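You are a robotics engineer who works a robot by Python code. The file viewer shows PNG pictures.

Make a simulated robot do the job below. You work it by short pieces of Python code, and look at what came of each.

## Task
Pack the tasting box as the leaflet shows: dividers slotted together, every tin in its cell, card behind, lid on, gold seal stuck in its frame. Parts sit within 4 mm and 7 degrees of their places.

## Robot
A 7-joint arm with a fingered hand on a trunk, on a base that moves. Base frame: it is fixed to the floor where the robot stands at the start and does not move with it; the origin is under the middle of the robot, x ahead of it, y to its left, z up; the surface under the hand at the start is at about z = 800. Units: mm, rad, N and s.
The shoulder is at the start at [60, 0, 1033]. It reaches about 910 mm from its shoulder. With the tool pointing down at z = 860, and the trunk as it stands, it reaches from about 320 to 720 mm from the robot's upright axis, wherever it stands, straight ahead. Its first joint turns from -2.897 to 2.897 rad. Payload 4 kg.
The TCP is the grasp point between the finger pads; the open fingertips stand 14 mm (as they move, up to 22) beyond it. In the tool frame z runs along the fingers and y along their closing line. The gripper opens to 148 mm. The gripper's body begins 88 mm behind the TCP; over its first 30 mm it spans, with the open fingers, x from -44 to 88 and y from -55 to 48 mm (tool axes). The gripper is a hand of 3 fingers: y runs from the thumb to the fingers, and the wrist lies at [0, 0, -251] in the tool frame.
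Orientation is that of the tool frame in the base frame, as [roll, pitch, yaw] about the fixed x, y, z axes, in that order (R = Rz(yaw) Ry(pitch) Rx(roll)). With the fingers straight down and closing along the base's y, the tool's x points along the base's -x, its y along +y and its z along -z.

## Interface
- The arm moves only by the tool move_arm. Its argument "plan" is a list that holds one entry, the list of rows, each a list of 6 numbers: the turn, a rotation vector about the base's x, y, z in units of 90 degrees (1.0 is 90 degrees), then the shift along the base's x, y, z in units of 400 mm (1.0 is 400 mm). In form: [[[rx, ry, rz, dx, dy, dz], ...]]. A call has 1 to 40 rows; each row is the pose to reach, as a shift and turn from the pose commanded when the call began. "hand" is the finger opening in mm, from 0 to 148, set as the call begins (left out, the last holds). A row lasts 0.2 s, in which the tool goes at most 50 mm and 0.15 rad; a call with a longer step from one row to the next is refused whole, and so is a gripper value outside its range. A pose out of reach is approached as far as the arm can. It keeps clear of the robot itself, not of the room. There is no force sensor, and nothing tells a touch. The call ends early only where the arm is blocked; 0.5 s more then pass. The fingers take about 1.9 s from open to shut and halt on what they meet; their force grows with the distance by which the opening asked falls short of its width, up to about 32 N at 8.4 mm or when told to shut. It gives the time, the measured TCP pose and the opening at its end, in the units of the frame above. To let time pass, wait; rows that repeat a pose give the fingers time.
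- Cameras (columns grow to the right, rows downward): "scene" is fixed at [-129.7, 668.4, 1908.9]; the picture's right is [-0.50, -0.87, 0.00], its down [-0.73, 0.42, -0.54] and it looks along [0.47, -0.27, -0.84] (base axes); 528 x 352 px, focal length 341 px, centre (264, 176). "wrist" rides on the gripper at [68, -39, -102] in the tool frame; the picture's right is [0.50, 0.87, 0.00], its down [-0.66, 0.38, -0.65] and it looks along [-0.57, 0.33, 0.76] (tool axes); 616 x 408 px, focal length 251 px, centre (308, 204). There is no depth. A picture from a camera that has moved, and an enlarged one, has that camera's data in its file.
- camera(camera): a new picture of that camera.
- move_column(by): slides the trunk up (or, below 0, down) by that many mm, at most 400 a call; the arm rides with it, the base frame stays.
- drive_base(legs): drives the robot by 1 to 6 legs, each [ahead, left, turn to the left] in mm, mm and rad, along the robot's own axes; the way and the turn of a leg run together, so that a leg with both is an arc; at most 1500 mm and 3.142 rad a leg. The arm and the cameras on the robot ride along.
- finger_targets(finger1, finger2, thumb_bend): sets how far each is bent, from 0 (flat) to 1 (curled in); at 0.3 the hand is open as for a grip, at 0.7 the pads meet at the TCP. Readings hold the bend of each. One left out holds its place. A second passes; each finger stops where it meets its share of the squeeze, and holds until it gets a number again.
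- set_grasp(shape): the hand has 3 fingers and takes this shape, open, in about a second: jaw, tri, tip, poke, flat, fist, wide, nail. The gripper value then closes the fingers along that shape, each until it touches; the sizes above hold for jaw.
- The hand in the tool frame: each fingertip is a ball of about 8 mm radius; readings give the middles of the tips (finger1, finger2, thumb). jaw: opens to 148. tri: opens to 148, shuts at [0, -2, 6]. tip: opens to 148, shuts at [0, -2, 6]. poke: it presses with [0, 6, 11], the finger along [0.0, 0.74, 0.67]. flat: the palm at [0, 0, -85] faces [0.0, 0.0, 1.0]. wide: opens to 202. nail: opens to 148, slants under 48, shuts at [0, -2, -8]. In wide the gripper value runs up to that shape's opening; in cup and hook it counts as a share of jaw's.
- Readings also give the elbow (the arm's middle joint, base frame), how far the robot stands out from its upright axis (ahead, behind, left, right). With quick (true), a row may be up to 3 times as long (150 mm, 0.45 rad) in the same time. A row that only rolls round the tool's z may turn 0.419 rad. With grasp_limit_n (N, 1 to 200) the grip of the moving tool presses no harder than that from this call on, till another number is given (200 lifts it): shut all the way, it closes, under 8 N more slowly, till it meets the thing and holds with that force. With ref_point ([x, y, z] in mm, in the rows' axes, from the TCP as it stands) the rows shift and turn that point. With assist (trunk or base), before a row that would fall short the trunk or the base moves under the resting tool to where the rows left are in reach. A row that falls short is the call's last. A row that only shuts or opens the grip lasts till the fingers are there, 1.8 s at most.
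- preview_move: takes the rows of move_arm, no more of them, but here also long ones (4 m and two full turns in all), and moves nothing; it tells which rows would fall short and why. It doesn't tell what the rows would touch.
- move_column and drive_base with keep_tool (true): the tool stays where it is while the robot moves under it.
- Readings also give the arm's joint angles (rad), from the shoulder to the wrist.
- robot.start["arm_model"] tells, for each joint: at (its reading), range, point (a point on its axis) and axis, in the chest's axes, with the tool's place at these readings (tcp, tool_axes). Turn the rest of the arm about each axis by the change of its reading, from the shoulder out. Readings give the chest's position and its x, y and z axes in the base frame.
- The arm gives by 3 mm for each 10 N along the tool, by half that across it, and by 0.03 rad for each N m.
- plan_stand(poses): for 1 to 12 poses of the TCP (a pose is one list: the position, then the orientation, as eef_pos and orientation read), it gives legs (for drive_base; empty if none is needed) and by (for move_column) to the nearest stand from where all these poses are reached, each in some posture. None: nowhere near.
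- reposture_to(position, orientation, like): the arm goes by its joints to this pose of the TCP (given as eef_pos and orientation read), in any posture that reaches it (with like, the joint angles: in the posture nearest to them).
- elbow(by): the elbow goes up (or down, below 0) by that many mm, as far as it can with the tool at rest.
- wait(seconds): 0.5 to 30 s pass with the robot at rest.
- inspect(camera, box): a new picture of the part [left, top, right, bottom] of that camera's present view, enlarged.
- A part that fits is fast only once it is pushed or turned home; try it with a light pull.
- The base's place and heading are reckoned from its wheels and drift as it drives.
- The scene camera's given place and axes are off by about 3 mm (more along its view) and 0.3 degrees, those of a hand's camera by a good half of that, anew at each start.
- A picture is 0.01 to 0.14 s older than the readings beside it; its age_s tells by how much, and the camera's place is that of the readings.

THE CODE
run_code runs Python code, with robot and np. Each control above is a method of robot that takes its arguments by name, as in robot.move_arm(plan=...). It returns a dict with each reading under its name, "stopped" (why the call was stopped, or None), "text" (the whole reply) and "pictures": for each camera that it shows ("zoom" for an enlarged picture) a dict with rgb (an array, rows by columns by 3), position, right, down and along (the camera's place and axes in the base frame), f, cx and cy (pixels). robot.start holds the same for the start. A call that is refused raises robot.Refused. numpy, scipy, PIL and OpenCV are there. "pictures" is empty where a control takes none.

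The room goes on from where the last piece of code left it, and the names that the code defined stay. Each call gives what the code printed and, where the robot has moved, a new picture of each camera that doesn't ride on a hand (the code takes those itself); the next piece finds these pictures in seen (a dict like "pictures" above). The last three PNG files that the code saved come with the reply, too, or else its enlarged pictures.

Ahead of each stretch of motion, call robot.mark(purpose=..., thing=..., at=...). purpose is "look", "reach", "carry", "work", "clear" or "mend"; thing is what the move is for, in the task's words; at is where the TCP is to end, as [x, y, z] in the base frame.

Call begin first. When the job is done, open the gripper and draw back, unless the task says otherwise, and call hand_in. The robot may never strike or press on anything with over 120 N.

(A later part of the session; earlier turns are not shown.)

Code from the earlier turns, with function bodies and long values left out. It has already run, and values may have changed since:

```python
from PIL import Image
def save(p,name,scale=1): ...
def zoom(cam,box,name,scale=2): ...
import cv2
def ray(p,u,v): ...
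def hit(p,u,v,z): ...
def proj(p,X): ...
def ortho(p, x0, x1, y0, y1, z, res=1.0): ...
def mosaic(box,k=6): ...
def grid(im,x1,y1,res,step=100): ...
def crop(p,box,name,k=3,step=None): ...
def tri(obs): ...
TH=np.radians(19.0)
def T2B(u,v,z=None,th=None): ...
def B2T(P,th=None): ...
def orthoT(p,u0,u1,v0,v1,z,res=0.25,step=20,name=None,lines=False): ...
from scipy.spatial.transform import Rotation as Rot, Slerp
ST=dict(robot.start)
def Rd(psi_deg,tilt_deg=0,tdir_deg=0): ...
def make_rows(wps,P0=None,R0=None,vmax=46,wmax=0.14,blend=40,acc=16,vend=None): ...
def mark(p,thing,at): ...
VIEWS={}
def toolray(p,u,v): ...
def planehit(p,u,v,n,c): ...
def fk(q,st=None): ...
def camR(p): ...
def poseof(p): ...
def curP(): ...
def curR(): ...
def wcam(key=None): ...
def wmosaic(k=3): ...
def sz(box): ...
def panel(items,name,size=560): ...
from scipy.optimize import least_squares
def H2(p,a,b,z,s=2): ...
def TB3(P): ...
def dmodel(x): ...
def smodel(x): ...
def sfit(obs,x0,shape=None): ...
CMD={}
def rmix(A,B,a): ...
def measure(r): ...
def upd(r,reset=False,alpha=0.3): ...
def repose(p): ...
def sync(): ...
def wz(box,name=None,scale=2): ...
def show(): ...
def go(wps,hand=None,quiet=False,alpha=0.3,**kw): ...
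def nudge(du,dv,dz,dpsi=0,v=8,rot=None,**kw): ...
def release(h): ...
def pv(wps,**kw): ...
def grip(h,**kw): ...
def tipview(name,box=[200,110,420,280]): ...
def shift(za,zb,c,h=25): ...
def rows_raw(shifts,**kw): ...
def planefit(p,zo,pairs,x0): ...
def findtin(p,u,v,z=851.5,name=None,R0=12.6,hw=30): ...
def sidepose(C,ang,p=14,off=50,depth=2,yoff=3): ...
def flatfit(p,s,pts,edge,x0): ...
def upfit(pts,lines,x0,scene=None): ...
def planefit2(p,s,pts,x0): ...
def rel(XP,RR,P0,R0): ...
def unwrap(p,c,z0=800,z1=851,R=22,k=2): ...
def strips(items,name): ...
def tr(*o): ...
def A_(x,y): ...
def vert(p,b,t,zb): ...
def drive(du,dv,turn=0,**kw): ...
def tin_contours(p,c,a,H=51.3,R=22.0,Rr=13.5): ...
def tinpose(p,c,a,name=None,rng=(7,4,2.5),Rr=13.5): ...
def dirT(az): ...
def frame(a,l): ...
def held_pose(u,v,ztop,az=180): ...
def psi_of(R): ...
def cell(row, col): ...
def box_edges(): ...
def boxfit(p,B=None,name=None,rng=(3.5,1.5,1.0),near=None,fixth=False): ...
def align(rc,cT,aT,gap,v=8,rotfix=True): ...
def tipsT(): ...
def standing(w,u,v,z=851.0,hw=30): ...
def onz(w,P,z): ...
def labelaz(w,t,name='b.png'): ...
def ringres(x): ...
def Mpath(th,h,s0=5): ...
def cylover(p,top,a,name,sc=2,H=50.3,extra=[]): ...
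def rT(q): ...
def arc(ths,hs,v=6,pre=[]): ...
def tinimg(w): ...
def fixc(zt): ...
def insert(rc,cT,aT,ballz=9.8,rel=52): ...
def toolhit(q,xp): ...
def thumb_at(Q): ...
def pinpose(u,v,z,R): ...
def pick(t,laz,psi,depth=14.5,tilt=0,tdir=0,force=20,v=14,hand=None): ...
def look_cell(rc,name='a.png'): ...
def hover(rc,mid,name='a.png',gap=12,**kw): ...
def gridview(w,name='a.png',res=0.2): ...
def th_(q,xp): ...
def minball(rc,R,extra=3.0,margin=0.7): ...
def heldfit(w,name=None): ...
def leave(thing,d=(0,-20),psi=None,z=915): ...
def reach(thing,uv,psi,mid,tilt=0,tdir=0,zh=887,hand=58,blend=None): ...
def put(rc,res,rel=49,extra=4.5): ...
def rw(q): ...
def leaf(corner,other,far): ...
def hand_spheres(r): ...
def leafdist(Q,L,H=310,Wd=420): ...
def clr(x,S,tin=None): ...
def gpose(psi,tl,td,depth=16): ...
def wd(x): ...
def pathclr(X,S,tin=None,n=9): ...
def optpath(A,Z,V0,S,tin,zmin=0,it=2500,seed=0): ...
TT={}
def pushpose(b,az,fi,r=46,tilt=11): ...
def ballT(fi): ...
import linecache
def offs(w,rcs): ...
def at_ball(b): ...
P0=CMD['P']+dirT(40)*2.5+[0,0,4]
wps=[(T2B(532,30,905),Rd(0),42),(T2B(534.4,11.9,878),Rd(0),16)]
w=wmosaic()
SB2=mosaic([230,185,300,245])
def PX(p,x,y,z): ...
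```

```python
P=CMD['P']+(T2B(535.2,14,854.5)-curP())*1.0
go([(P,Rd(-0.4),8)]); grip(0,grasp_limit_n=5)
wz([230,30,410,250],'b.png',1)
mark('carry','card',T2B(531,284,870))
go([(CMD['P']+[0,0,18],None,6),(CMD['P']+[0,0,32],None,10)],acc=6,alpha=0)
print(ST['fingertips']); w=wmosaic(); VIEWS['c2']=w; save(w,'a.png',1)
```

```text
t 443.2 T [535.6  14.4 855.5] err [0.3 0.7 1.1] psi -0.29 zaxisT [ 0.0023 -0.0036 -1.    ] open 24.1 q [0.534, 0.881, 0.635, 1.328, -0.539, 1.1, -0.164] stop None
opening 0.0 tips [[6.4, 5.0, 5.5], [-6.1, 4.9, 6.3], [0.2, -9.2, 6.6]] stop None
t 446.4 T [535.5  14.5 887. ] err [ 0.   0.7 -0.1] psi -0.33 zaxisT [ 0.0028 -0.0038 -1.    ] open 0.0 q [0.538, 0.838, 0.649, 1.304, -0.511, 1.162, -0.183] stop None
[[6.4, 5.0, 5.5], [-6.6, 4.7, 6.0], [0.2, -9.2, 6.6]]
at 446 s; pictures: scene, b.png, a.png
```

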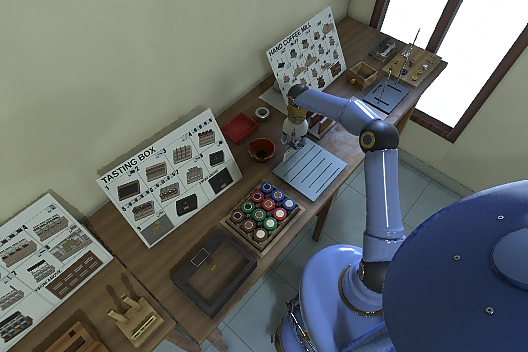

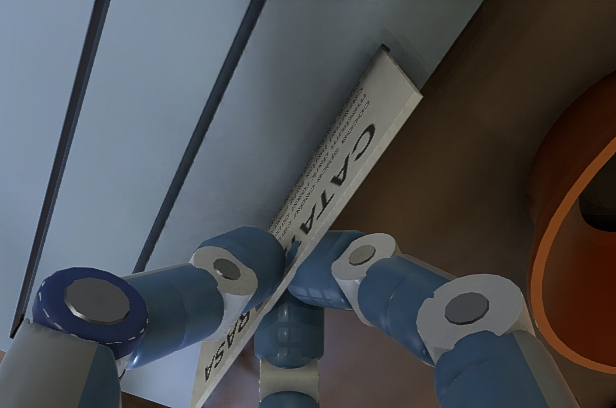

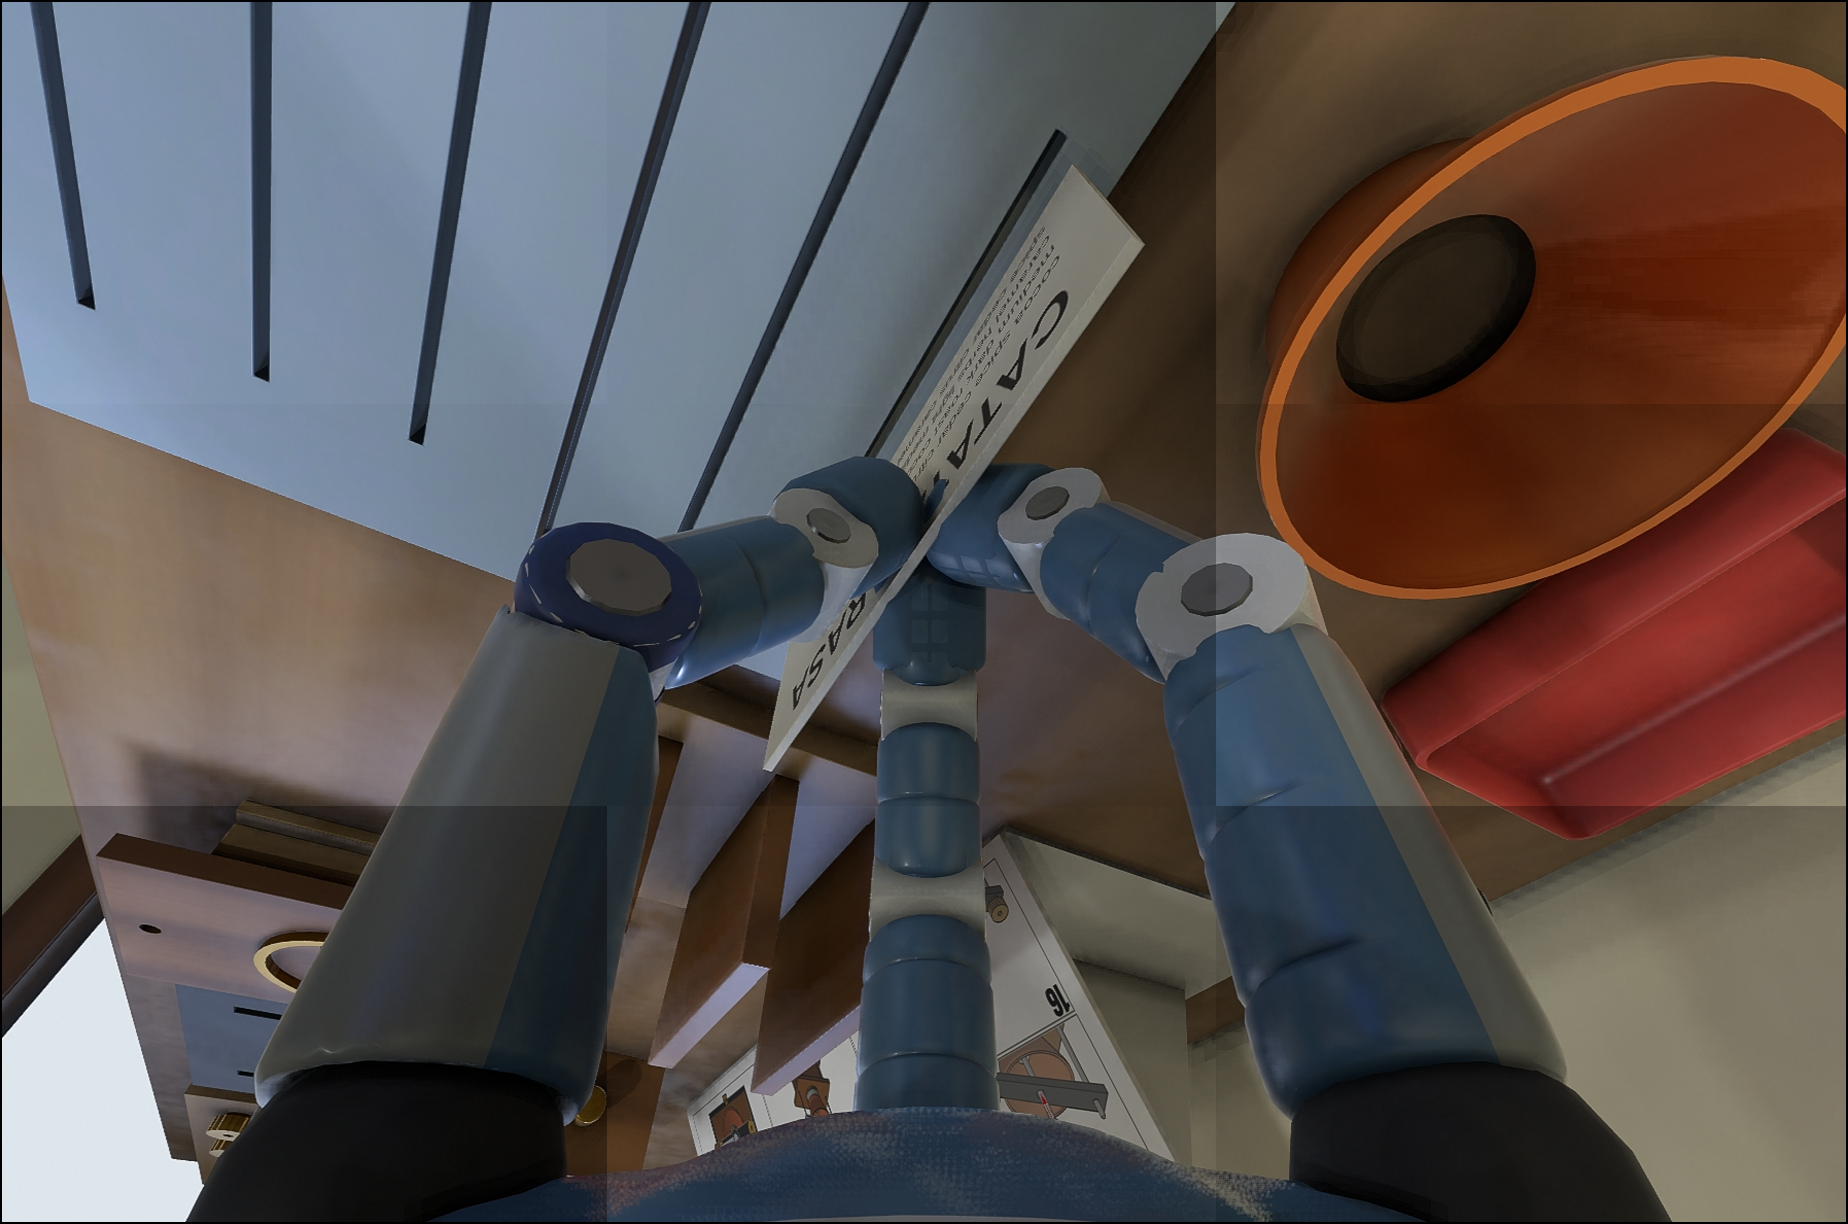

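```python
def crop(p,boxes,k=6,name='a.png',gain=1.3):
    ims=[]
    for (x,y) in boxes:
        h=35; rgb=cv2.copyMakeBorder(np.asarray(p['rgb']).astype(np.uint8),h,h,h,h,cv2.BORDER_CONSTANT)
        im=cv2.resize(rgb[y:y+2*h,x:x+2*h],None,fx=k,fy=k,interpolation=cv2.INTER_CUBIC); im=np.clip(im*float(gain),0,255).astype(np.uint8)
        for t in range(-30,31,10):
            q=(t+h)*k
            cv2.line(im,(q,0),(q,8),(255,255,0),1); cv2.putText(im,str(x+t),(q-14,20),0,0.36,(255,255,0),1)
            cv2.line(im,(0,q),(8,q),(255,255,0),1); cv2.putText(im,str(y+t),(10,q+4),0,0.36,(255,255,0),1)
        ims.append(im)
    while len(ims)%4 and len(ims)>4: ims.append(ims[0]*0)
    Image.fromarray(np.vstack([np.hstack(ims[i:i+4]) for i in range(0,len(ims),4)])).save(name)
crop(w,[(1130,240),(1070,170),(770,760),(895,440),(790,660)])
```

```text
at 446 s; pictures: a.png
```

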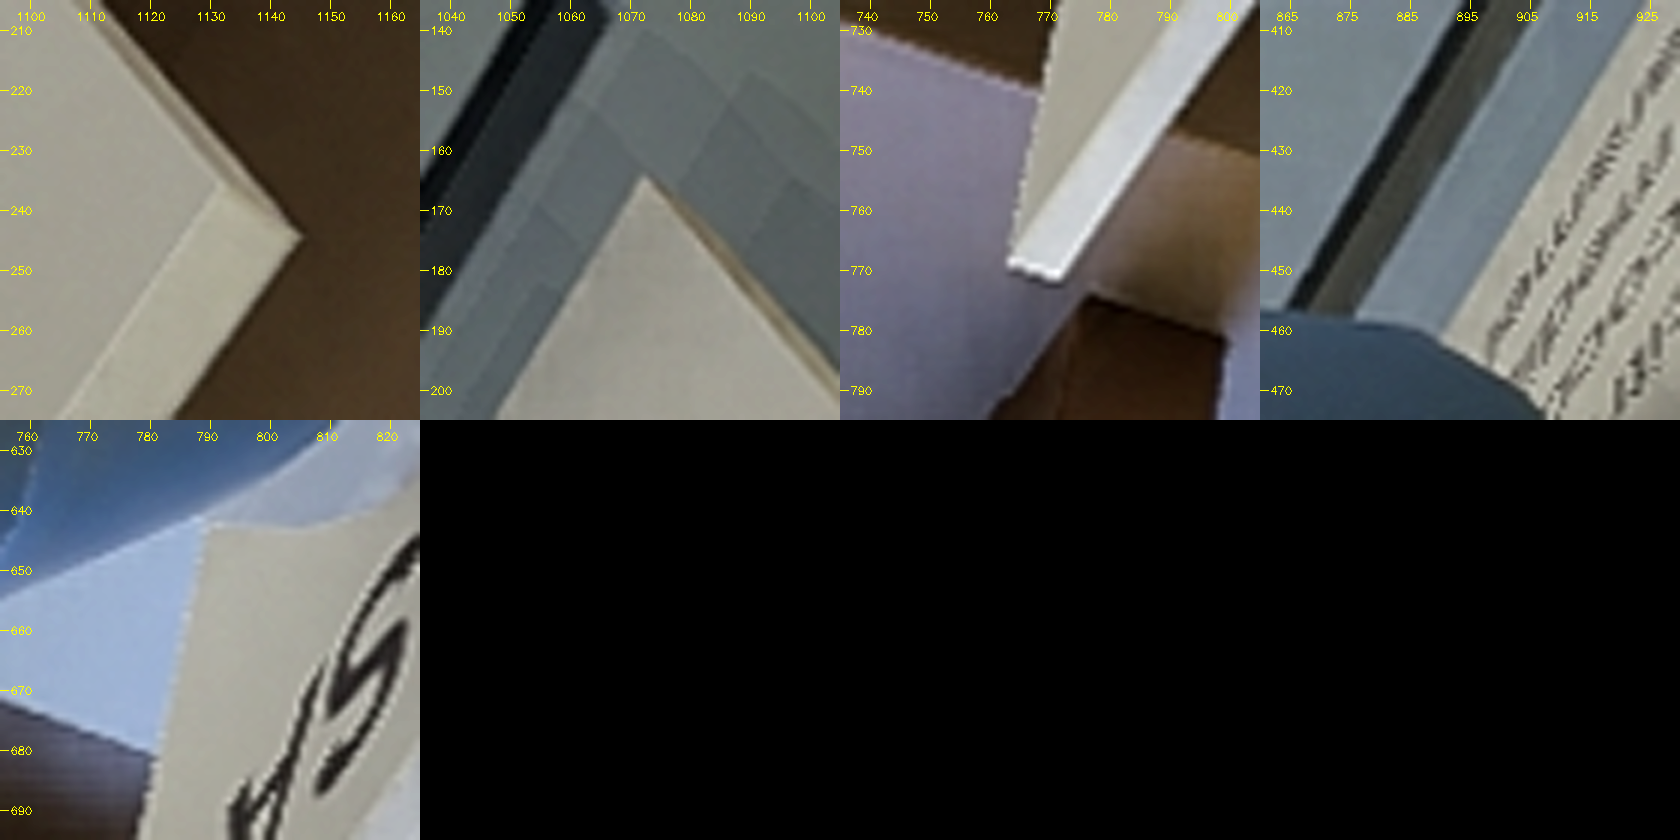

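```python
def cardfit(p,TLf,TLb,BLf,TRf,TRb,bot,rt,x0,Hc=None):
    def f(x):
        Rr=Rot.from_rotvec(x[3:6]); H=Hc or x[6]
        M=np.array([[-1,60,0],[1,60,0],[-1,60,-H],[-1,-60,0],[1,-60,0],[-1,-60,-H]]); U=proj(p,TB3(Rr.apply(M)+x[:3]))
        e=list((U[:5]-np.array([TLf,TLb,BLf,TRf,TRb])).ravel())
        def ld(a,b,q): t=(b-a)/np.linalg.norm(b-a); return (q[0]-a[0])*t[1]-(q[1]-a[1])*t[0]
        e+=[ld(U[2],U[5],q) for q in bot]+[ld(U[3],U[5],q) for q in rt]+[(x[6]-50)*0.05]
        return e
    s=least_squares(f,x0); x=s.x; print('top centre',x[:3].round(2),'rot deg',np.degrees(x[3:6]).round(2),'H',x[6].round(2),'res',np.abs(s.fun).max().round(2)); return x
x=cardfit(w,(1132,235),(1145.5,244.3),(1072,164),(762.8,769.5),(772,772.2),[(890.2,461)],[(789,643.5)],[532,13,888,0,0,0,50])
for Hc in (48,50,52,54): cardfit(w,(1132,235),(1145.5,244.3),(1072,164),(762.8,769.5),(772,772.2),[(890.2,461)],[(789,643.5)],[532,13,888,0,0,0,50],Hc)
print(B2T(curP()),B2T(np.array(w['position'])))
```

```text
top centre [532.23  13.42 888.9 ] rot deg [-1.19 -0.76 -0.43] H 49.65 res 0.54
top centre [532.2   13.44 889.04] rot deg [-1.06 -0.4  -0.36] H 50.0 res 0.7
top centre [532.24  13.42 888.88] rot deg [-1.21 -0.83 -0.44] H 50.0 res 0.56
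top centre [532.27  13.4  888.73] rot deg [-1.35 -1.24 -0.52] H 50.0 res 0.96
top centre [532.3   13.38 888.6 ] rot deg [-1.47 -1.63 -0.58] H 50.0 res 1.73
[535.48267782  14.5347293  886.95007155] [496.33195309  83.14824877 988.58054582]
at 446 s; pictures: none, as the robot has not moved
```

```python
Rb=Rot.from_rotvec([0,0,TH]); Rc=Rb*Rot.from_rotvec(x[3:6]); Ri=curR().inv()
CARD=dict(c=Ri.apply(TB3(x[:3])-curP()),R=Ri*Rc)
def card_pose(bot,rot_deg):
    Rc=Rb*Rot.from_rotvec(np.radians(rot_deg)); R=Rc*CARD['R'].inv(); top=TB3(np.array(bot,float))+Rc.apply([0,0,50]); return top-R.apply(CARD['c']),R
P,R=card_pose([529.3,283.7,846],[-1.2,0,0]); print(B2T(P))
wps=[(T2B(535,40,912),None,16),(P+T2B(1.5,-14,20),R,30),(P,R,9)]
r=pv(wps,blend=[25,14],acc=7)
go(wps,blend=[25,14],acc=7); print(ST['fingertips'])
w=wmosaic(); VIEWS['c3']=w; save(w,'a.png',1)
```

```text
[532.51868402 285.88603542 893.99425866]
15 rows; every row is in reach
fingertips at the last pose, as now bent (base frame): [[413.0, 451.0, 889.0], [417.0, 438.0, 889.0], [402.0, 440.0, 888.0]]
t 449.8 T [532.8 285.8 894.9] err [ 0.3 -0.1  1.2] psi 0.05 zaxisT [-0.0098 -0.0024 -0.9999] open 1.3 q [0.157, 0.653, 0.712, 1.635, -0.476, 1.045, 0.363] stop None
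[[6.6, 4.8, 5.7], [-6.6, 4.7, 6.0], [-0.4, -8.5, 6.5]]
at 450 s; pictures: scene, a.png
```

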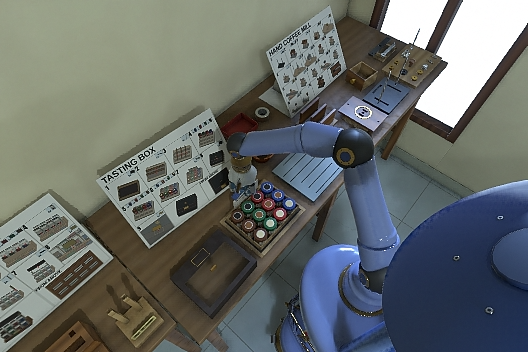

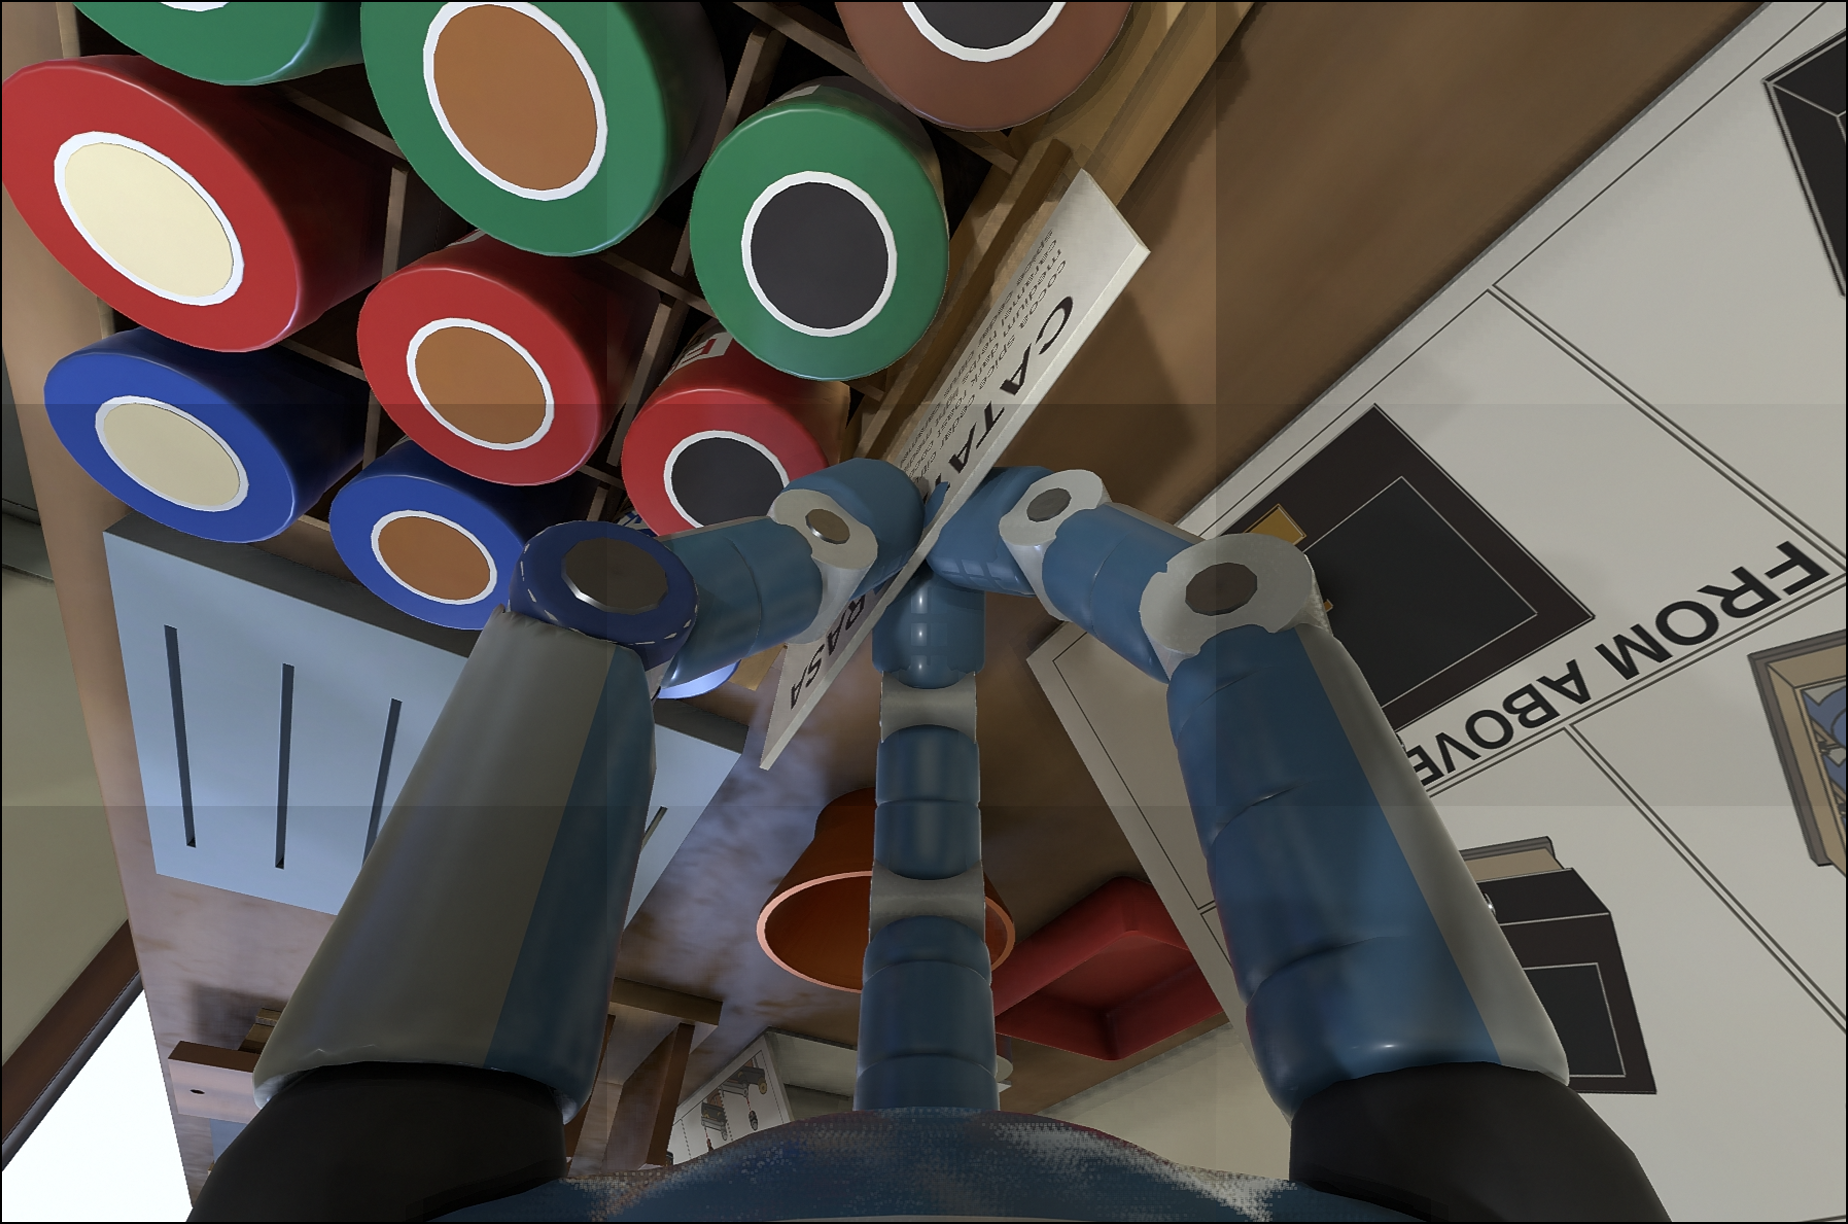

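```python
crop(w,[(1135,245),(1080,170),(768,760),(900,440),(790,660),(1055,150)])
offs(w,((0,1),(1,1),(1,2),(1,3),(2,2)))
o=orthoT(w,505,550,260,365,837.6,0.08,5,'b.png')
```

```text
(0, 1) [-1.6  8.9] 857.8 | at 858.8 [-1.6  9.2] 0.98
(1, 1) [-0.5 10.6] 857.2 | at 858.8 [ 0.1 11.1] 0.94
(1, 2) [-0.6 10.6] 857.9 | at 858.8 [-0.3 11.3] 0.98
(1, 3) [-0.6 10.5] 858.0 | at 858.8 [-0.3 11.3] 0.98
(2, 2) [-3.8 14.2] 857.8 | at 858.8 [-3.  14.9] 0.98
at 450 s; pictures: a.png, b.png
```

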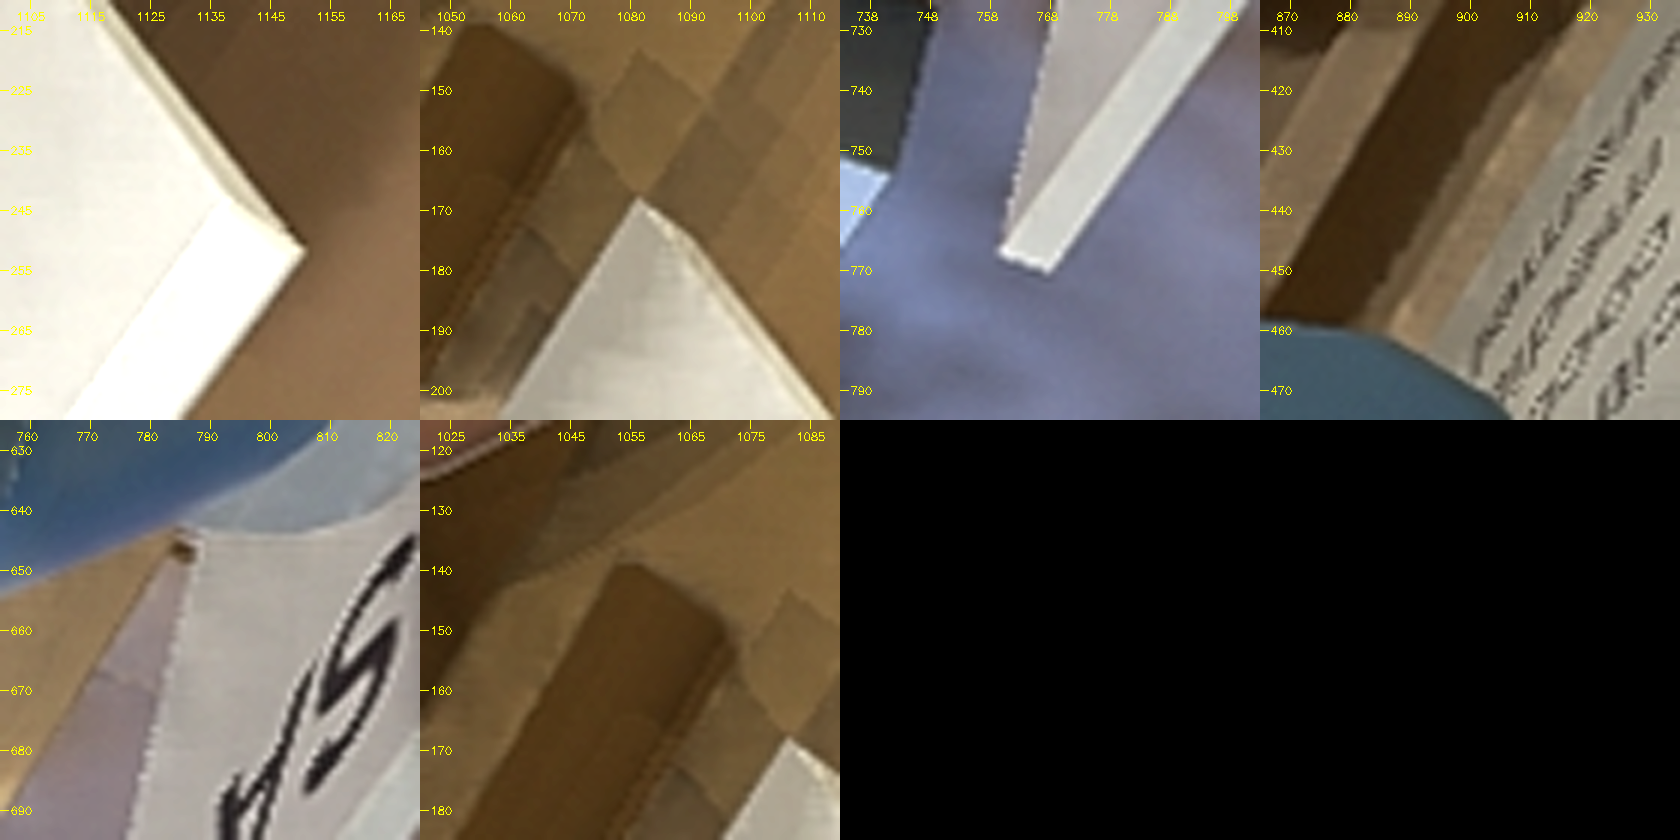

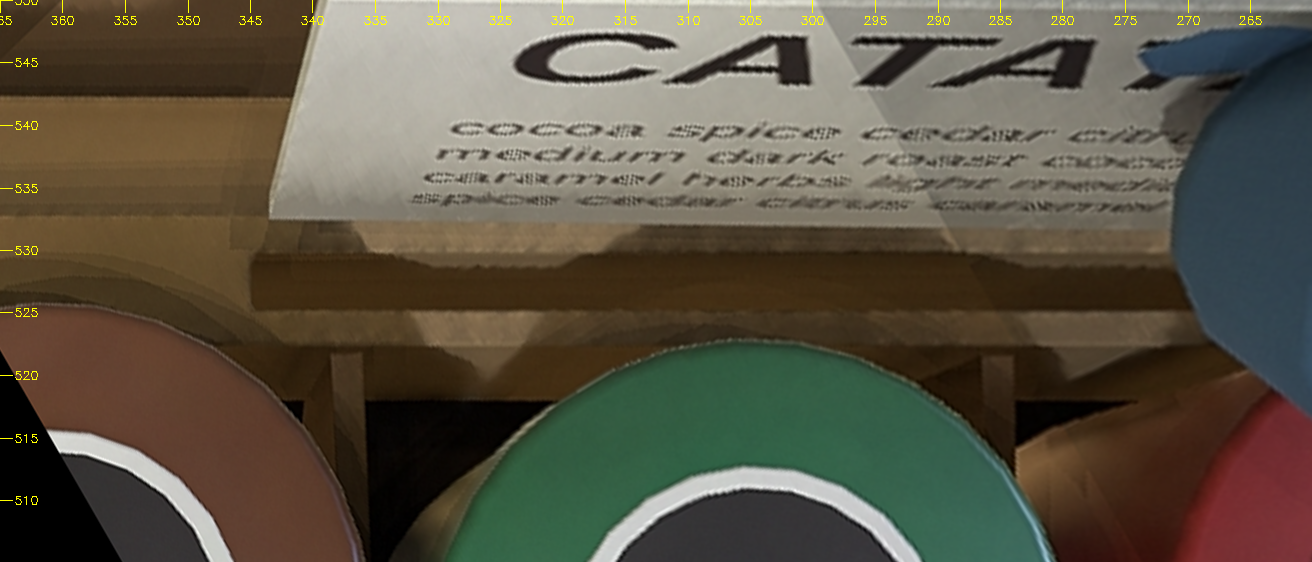

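```python
x=cardfit(w,(1137.3,242.5),(1150.8,251.7),(1081.5,167.7),(759.3,768),(768.3,770.6),[(893.7,463),(929.5,408)],[(788.6,646),(776.3,695)],[529,284,896,0,0,0,50],50)
Rr=Rot.from_rotvec(x[3:6]); print((Rr.apply([[0,60,-50],[0,-60,-50],[0,60,0],[0,-60,0]])+x[:3]).round(2))
Ri=curR().inv(); c_new=Ri.apply(TB3(x[:3])-curP()); print(CARD['c'].round(2),c_new.round(2))
```

```text
top centre [529.47 284.46 897.5 ] rot deg [-0.36 -1.18 -0.73] H 50.0 res 0.68
[[531.26 344.13 847.14]
 [529.73 224.15 847.88]
 [530.23 344.45 897.13]
 [528.7  224.46 897.86]]
[-1.14 -3.24 -1.96] [-1.35 -3.32 -2.53]
at 450 s; pictures: none, as the robot has not moved
```

```python
CARD=dict(c=c_new,R=Ri*Rb*Rr)
P,R=card_pose([527.55,283.8,841.3],[-0.8,0,0]); P=CMD['P']+(P-curP()); R=R*curR().inv()*CMD['R']
go([(P,R,4)],alpha=0)
w=wmosaic(); VIEWS['c4']=w
crop(w,[(1135,245),(1080,170),(768,760),(900,440),(790,660),(1055,150)])
offs(w,((0,1),(1,1),(1,2)))
o=orthoT(w,505,550,260,365,837.6,0.08,5,'b.png')
```

```text
t 450.6 T [530.9 286.1 888.4] err [0.4 0.3 0.5] psi 0.75 zaxisT [-0.0288 -0.0135 -0.9995] open 1.3 q [0.145, 0.667, 0.703, 1.632, -0.487, 1.056, 0.361] stop None
(0, 1) [-0.7  9. ] 858.2 | at 858.8 [-0.7  9.1] 0.98
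(1, 1) [ 0.5 10.8] 857.8 | at 858.8 [ 0.9 11.1] 0.98
(1, 2) [ 0.3 10.7] 858.2 | at 858.8 [ 0.5 11.1] 0.98
at 451 s; pictures: scene, a.png, b.png
```

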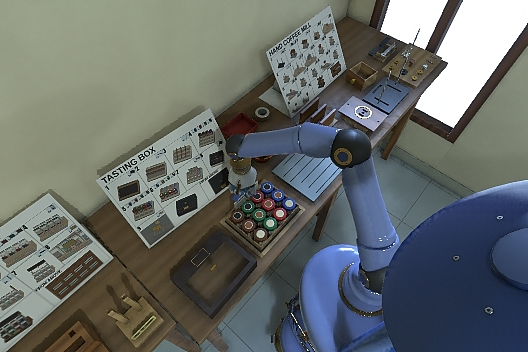

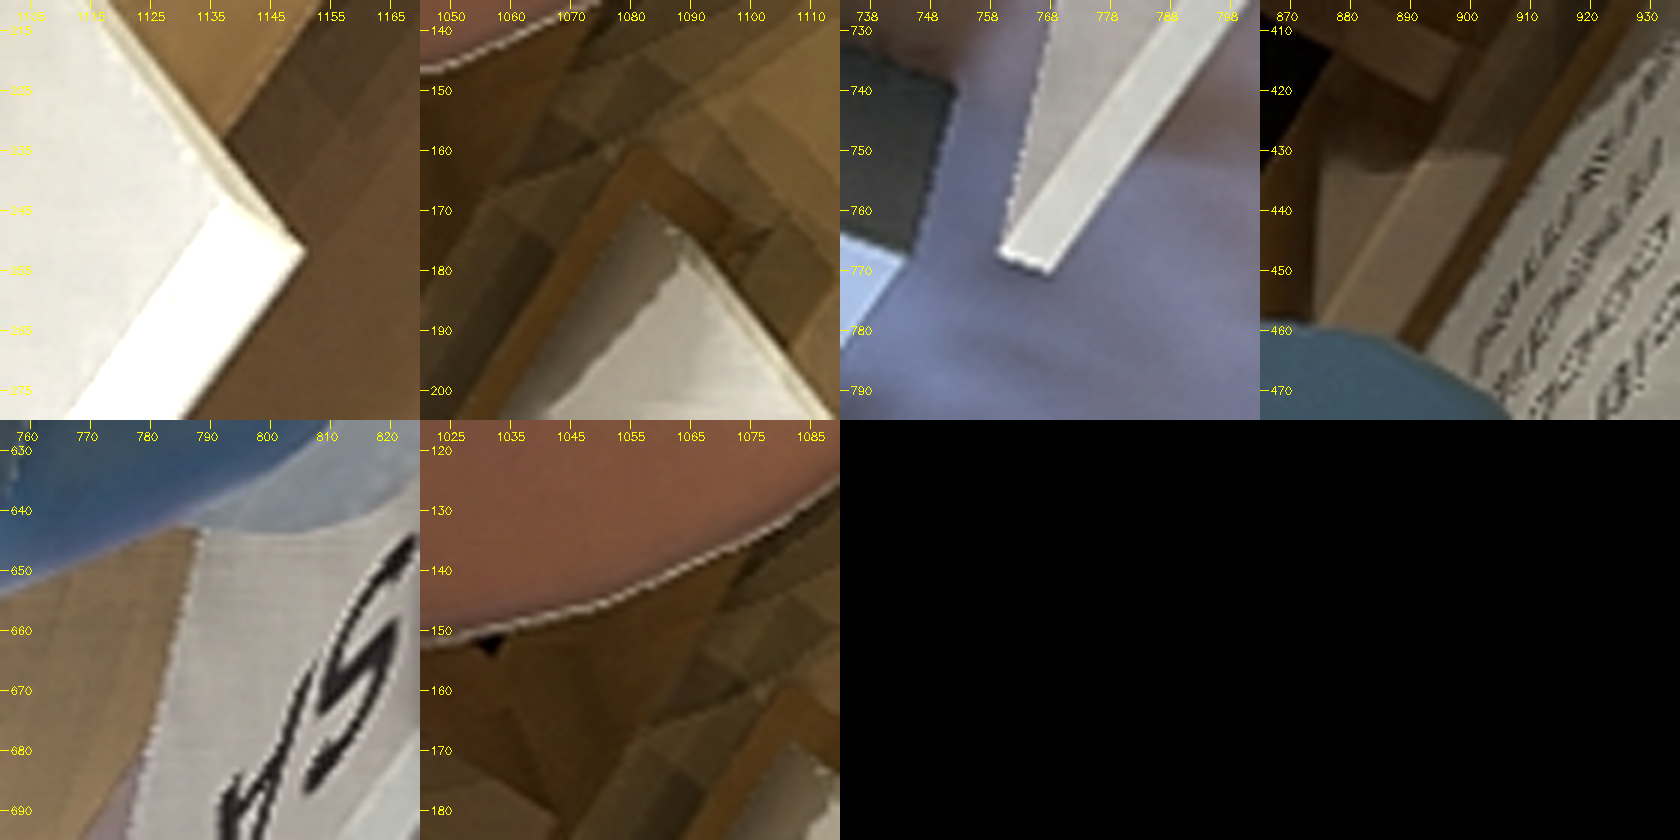

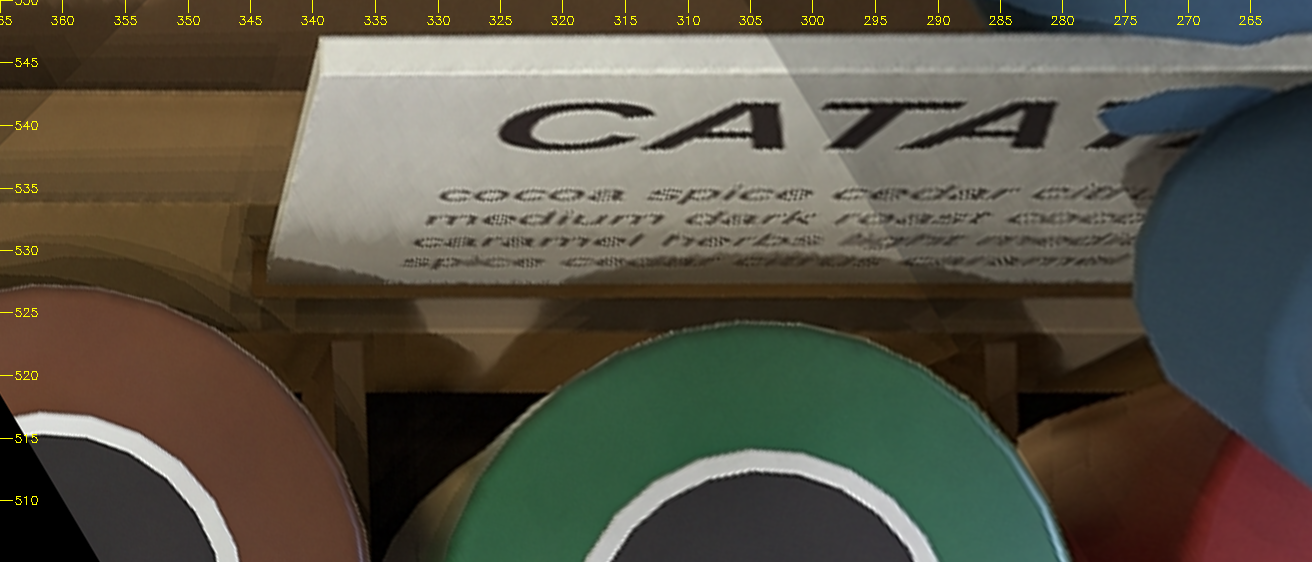

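```python
P=CMD['P']+T2B(0.7,0,0)
go([(P-[0,0,1],None,2),(P-[0,0,8],None,3),(P-[0,0,18],None,5)],alpha=0,blend=0.5)
w=wmosaic(); VIEWS['c5']=w; print(ST['fingertips'],tipsT().round(1))
crop(w,[(1135,245),(1080,170),(768,760),(900,440)]); save(w,'b.png',0.6)
```

```text
t 452.0 T [531.2 286.5 870.2] err [-0.1  0.8  0.1] psi 0.76 zaxisT [-0.0296 -0.0131 -0.9995] open 1.3 q [0.131, 0.693, 0.684, 1.648, -0.504, 1.018, 0.375] stop None
[[6.6, 4.8, 5.7], [-6.6, 4.7, 6.0], [-0.4, -8.5, 6.5]] [[535.8 293.  864.2]
 [535.9 279.8 864.1]
 [522.6 285.9 863.9]]
at 452 s; pictures: scene, a.png, b.png
```

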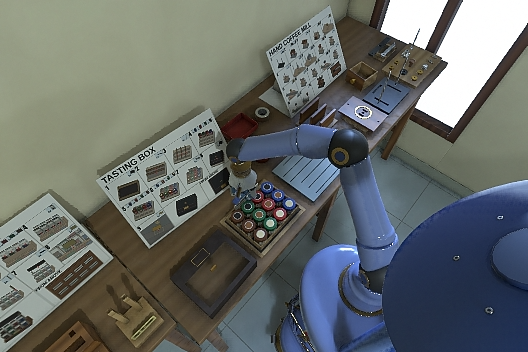

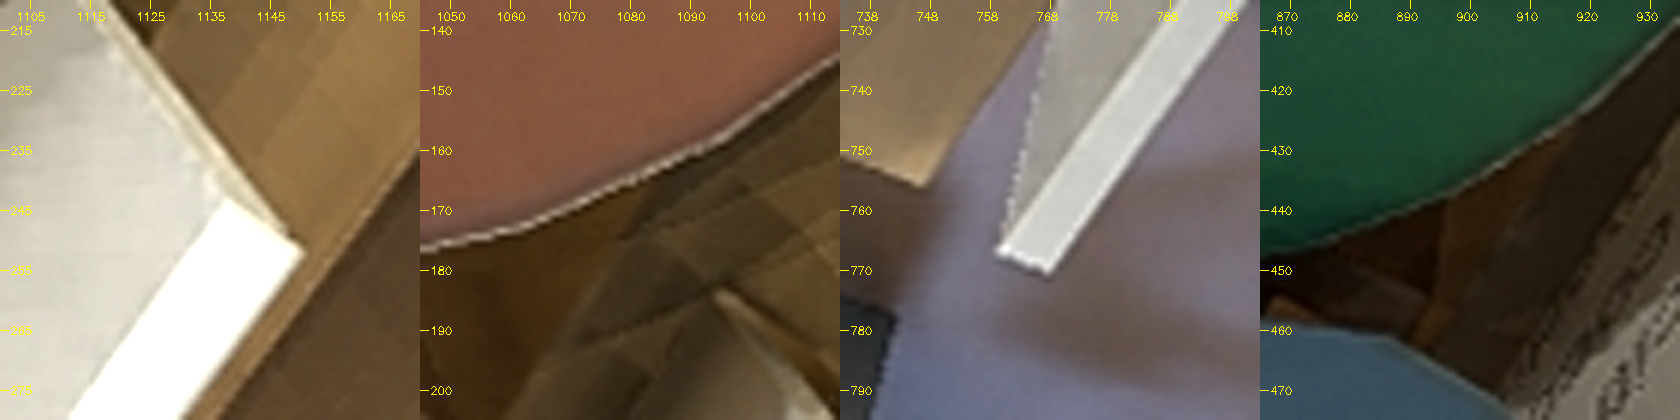

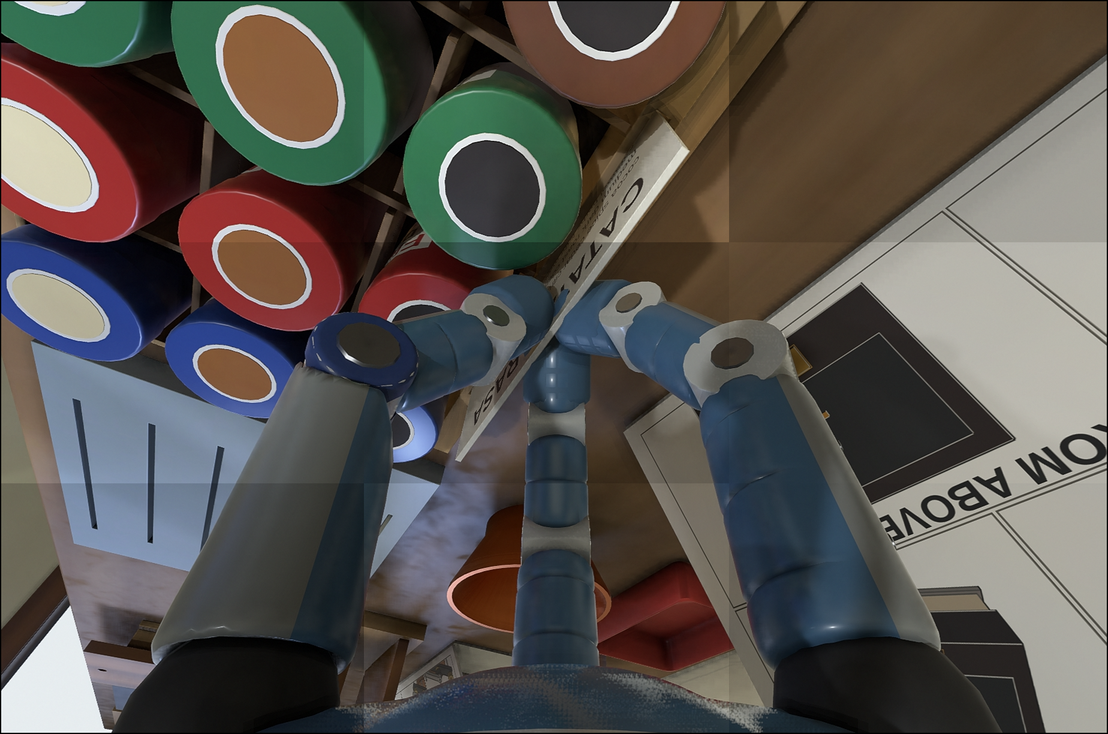

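```python
mark('clear','card',CMD['P']+[0,0,30])
release(9); print(ST['opening'],ST['fingertips'])
w=wmosaic(); VIEWS['c6']=w; save(w,'b.png',1)
offs(w,((0,1),(1,1),(1,2)))
```

```text
9.7 [[9.8, 5.6, 6.2], [-9.7, 6.9, 6.1], [-0.2, -13.3, 6.6]]
(0, 1) [-0.3  8.9] 858.0 | at 858.8 [-0.4  9.2] 0.98
(1, 1) [ 0.9 10.8] 857.7 | at 858.8 [ 1.3 11.2] 0.98
(1, 2) [ 0.7 10.6] 858.0 | at 858.8 [ 1.  11.3] 0.98
at 453 s; pictures: scene, b.png
```

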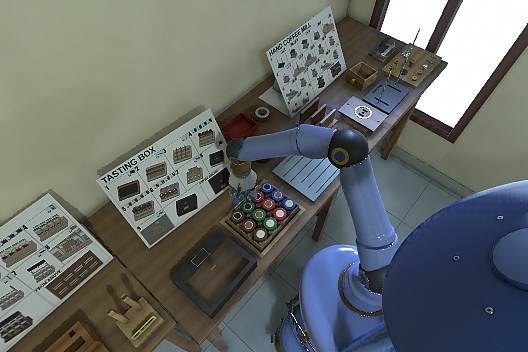

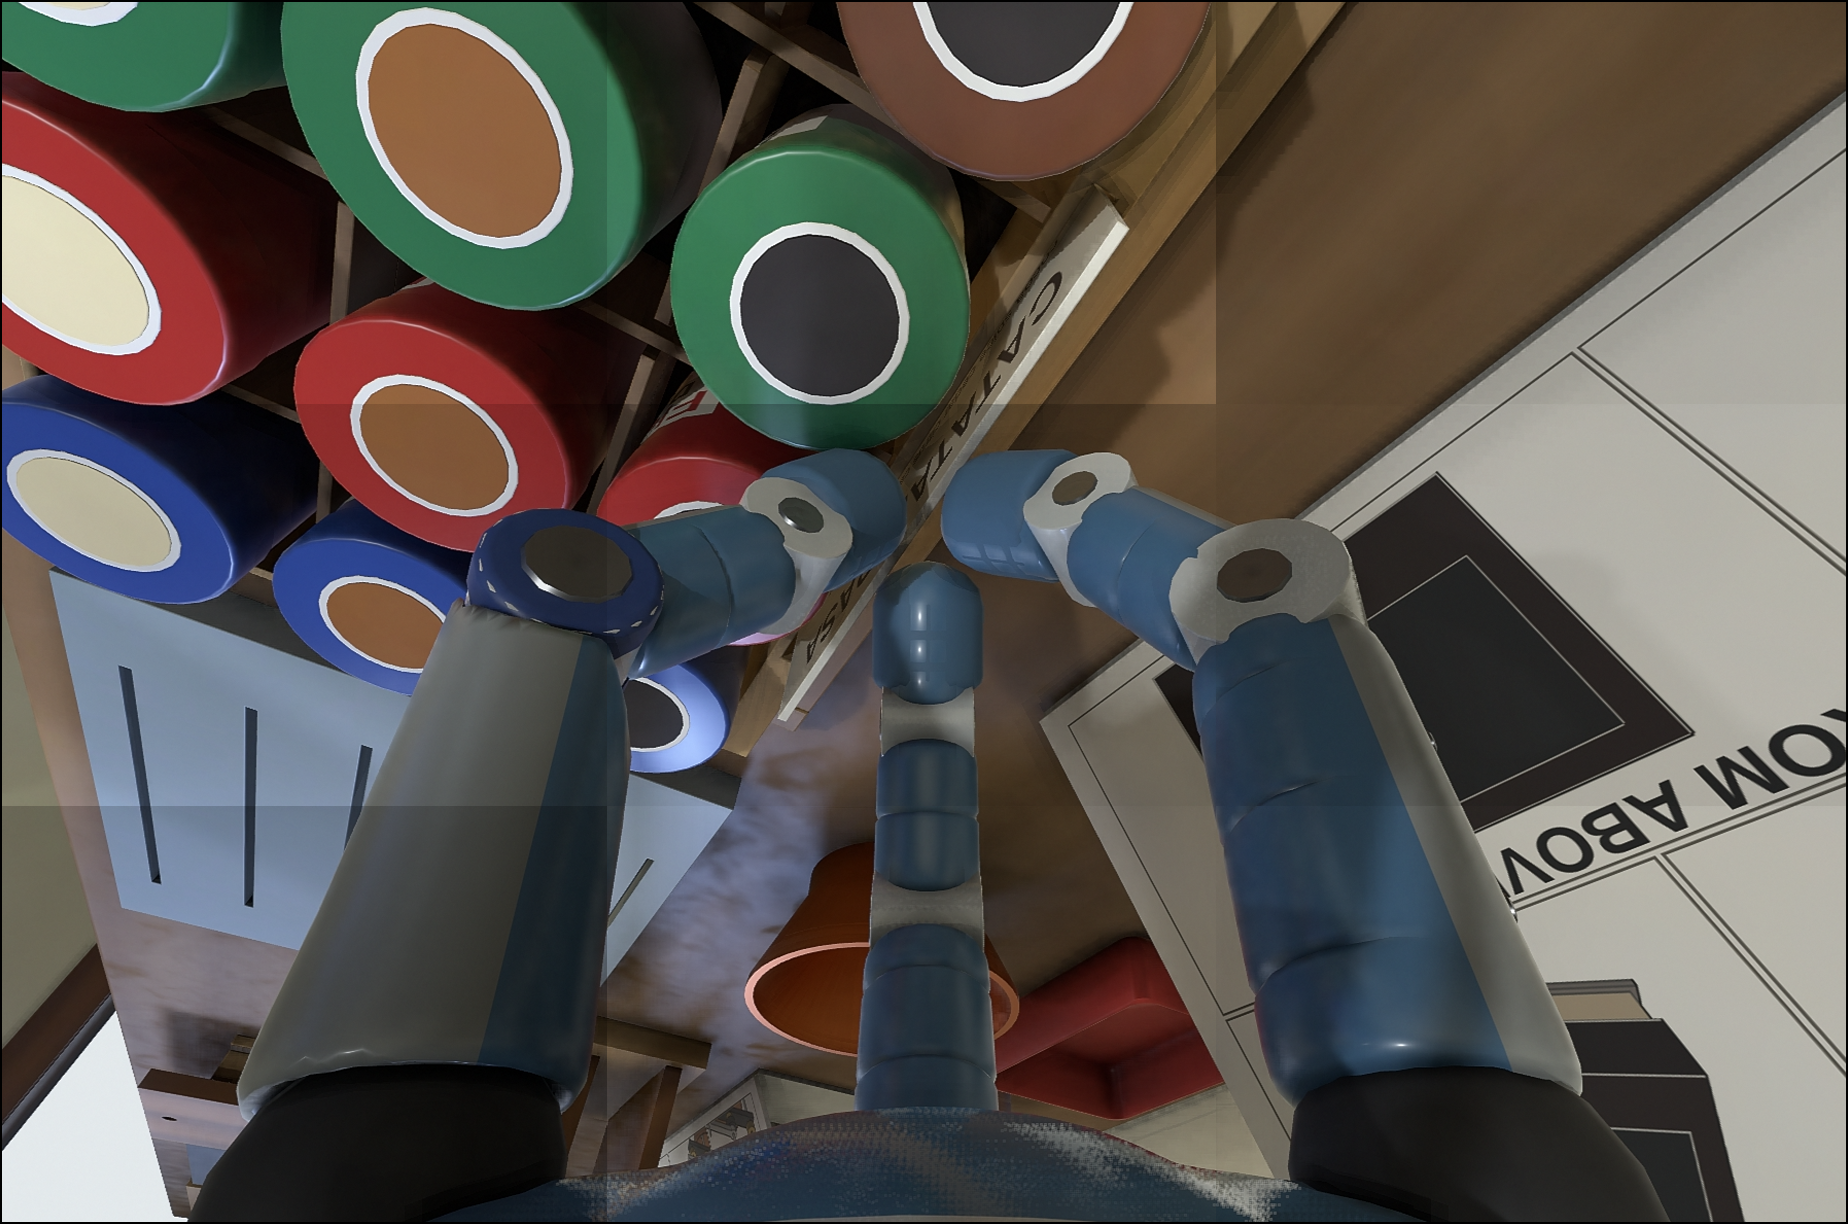

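```python
for z in (855,857,859): print(PX(w,1123,226,z).round(2),PX(w,782,720,z).round(2))
# lid from scene
SL=mosaic([150,215,275,330]); _=orthoT(SL,325,535,405,655,855,0.2,10,'a.png')
for k in ('lb1',): _=orthoT(VIEWS[k],325,535,405,655,855.5,0.2,10,'b.png')
```

```text
[529.28 344.02 855.  ] [530.82 220.61 855.  ]
[528.67 344.22 857.  ] [530.2  222.91 857.  ]
[528.07 344.41 859.  ] [529.57 225.21 859.  ]
at 453 s; pictures: a.png, b.png
```

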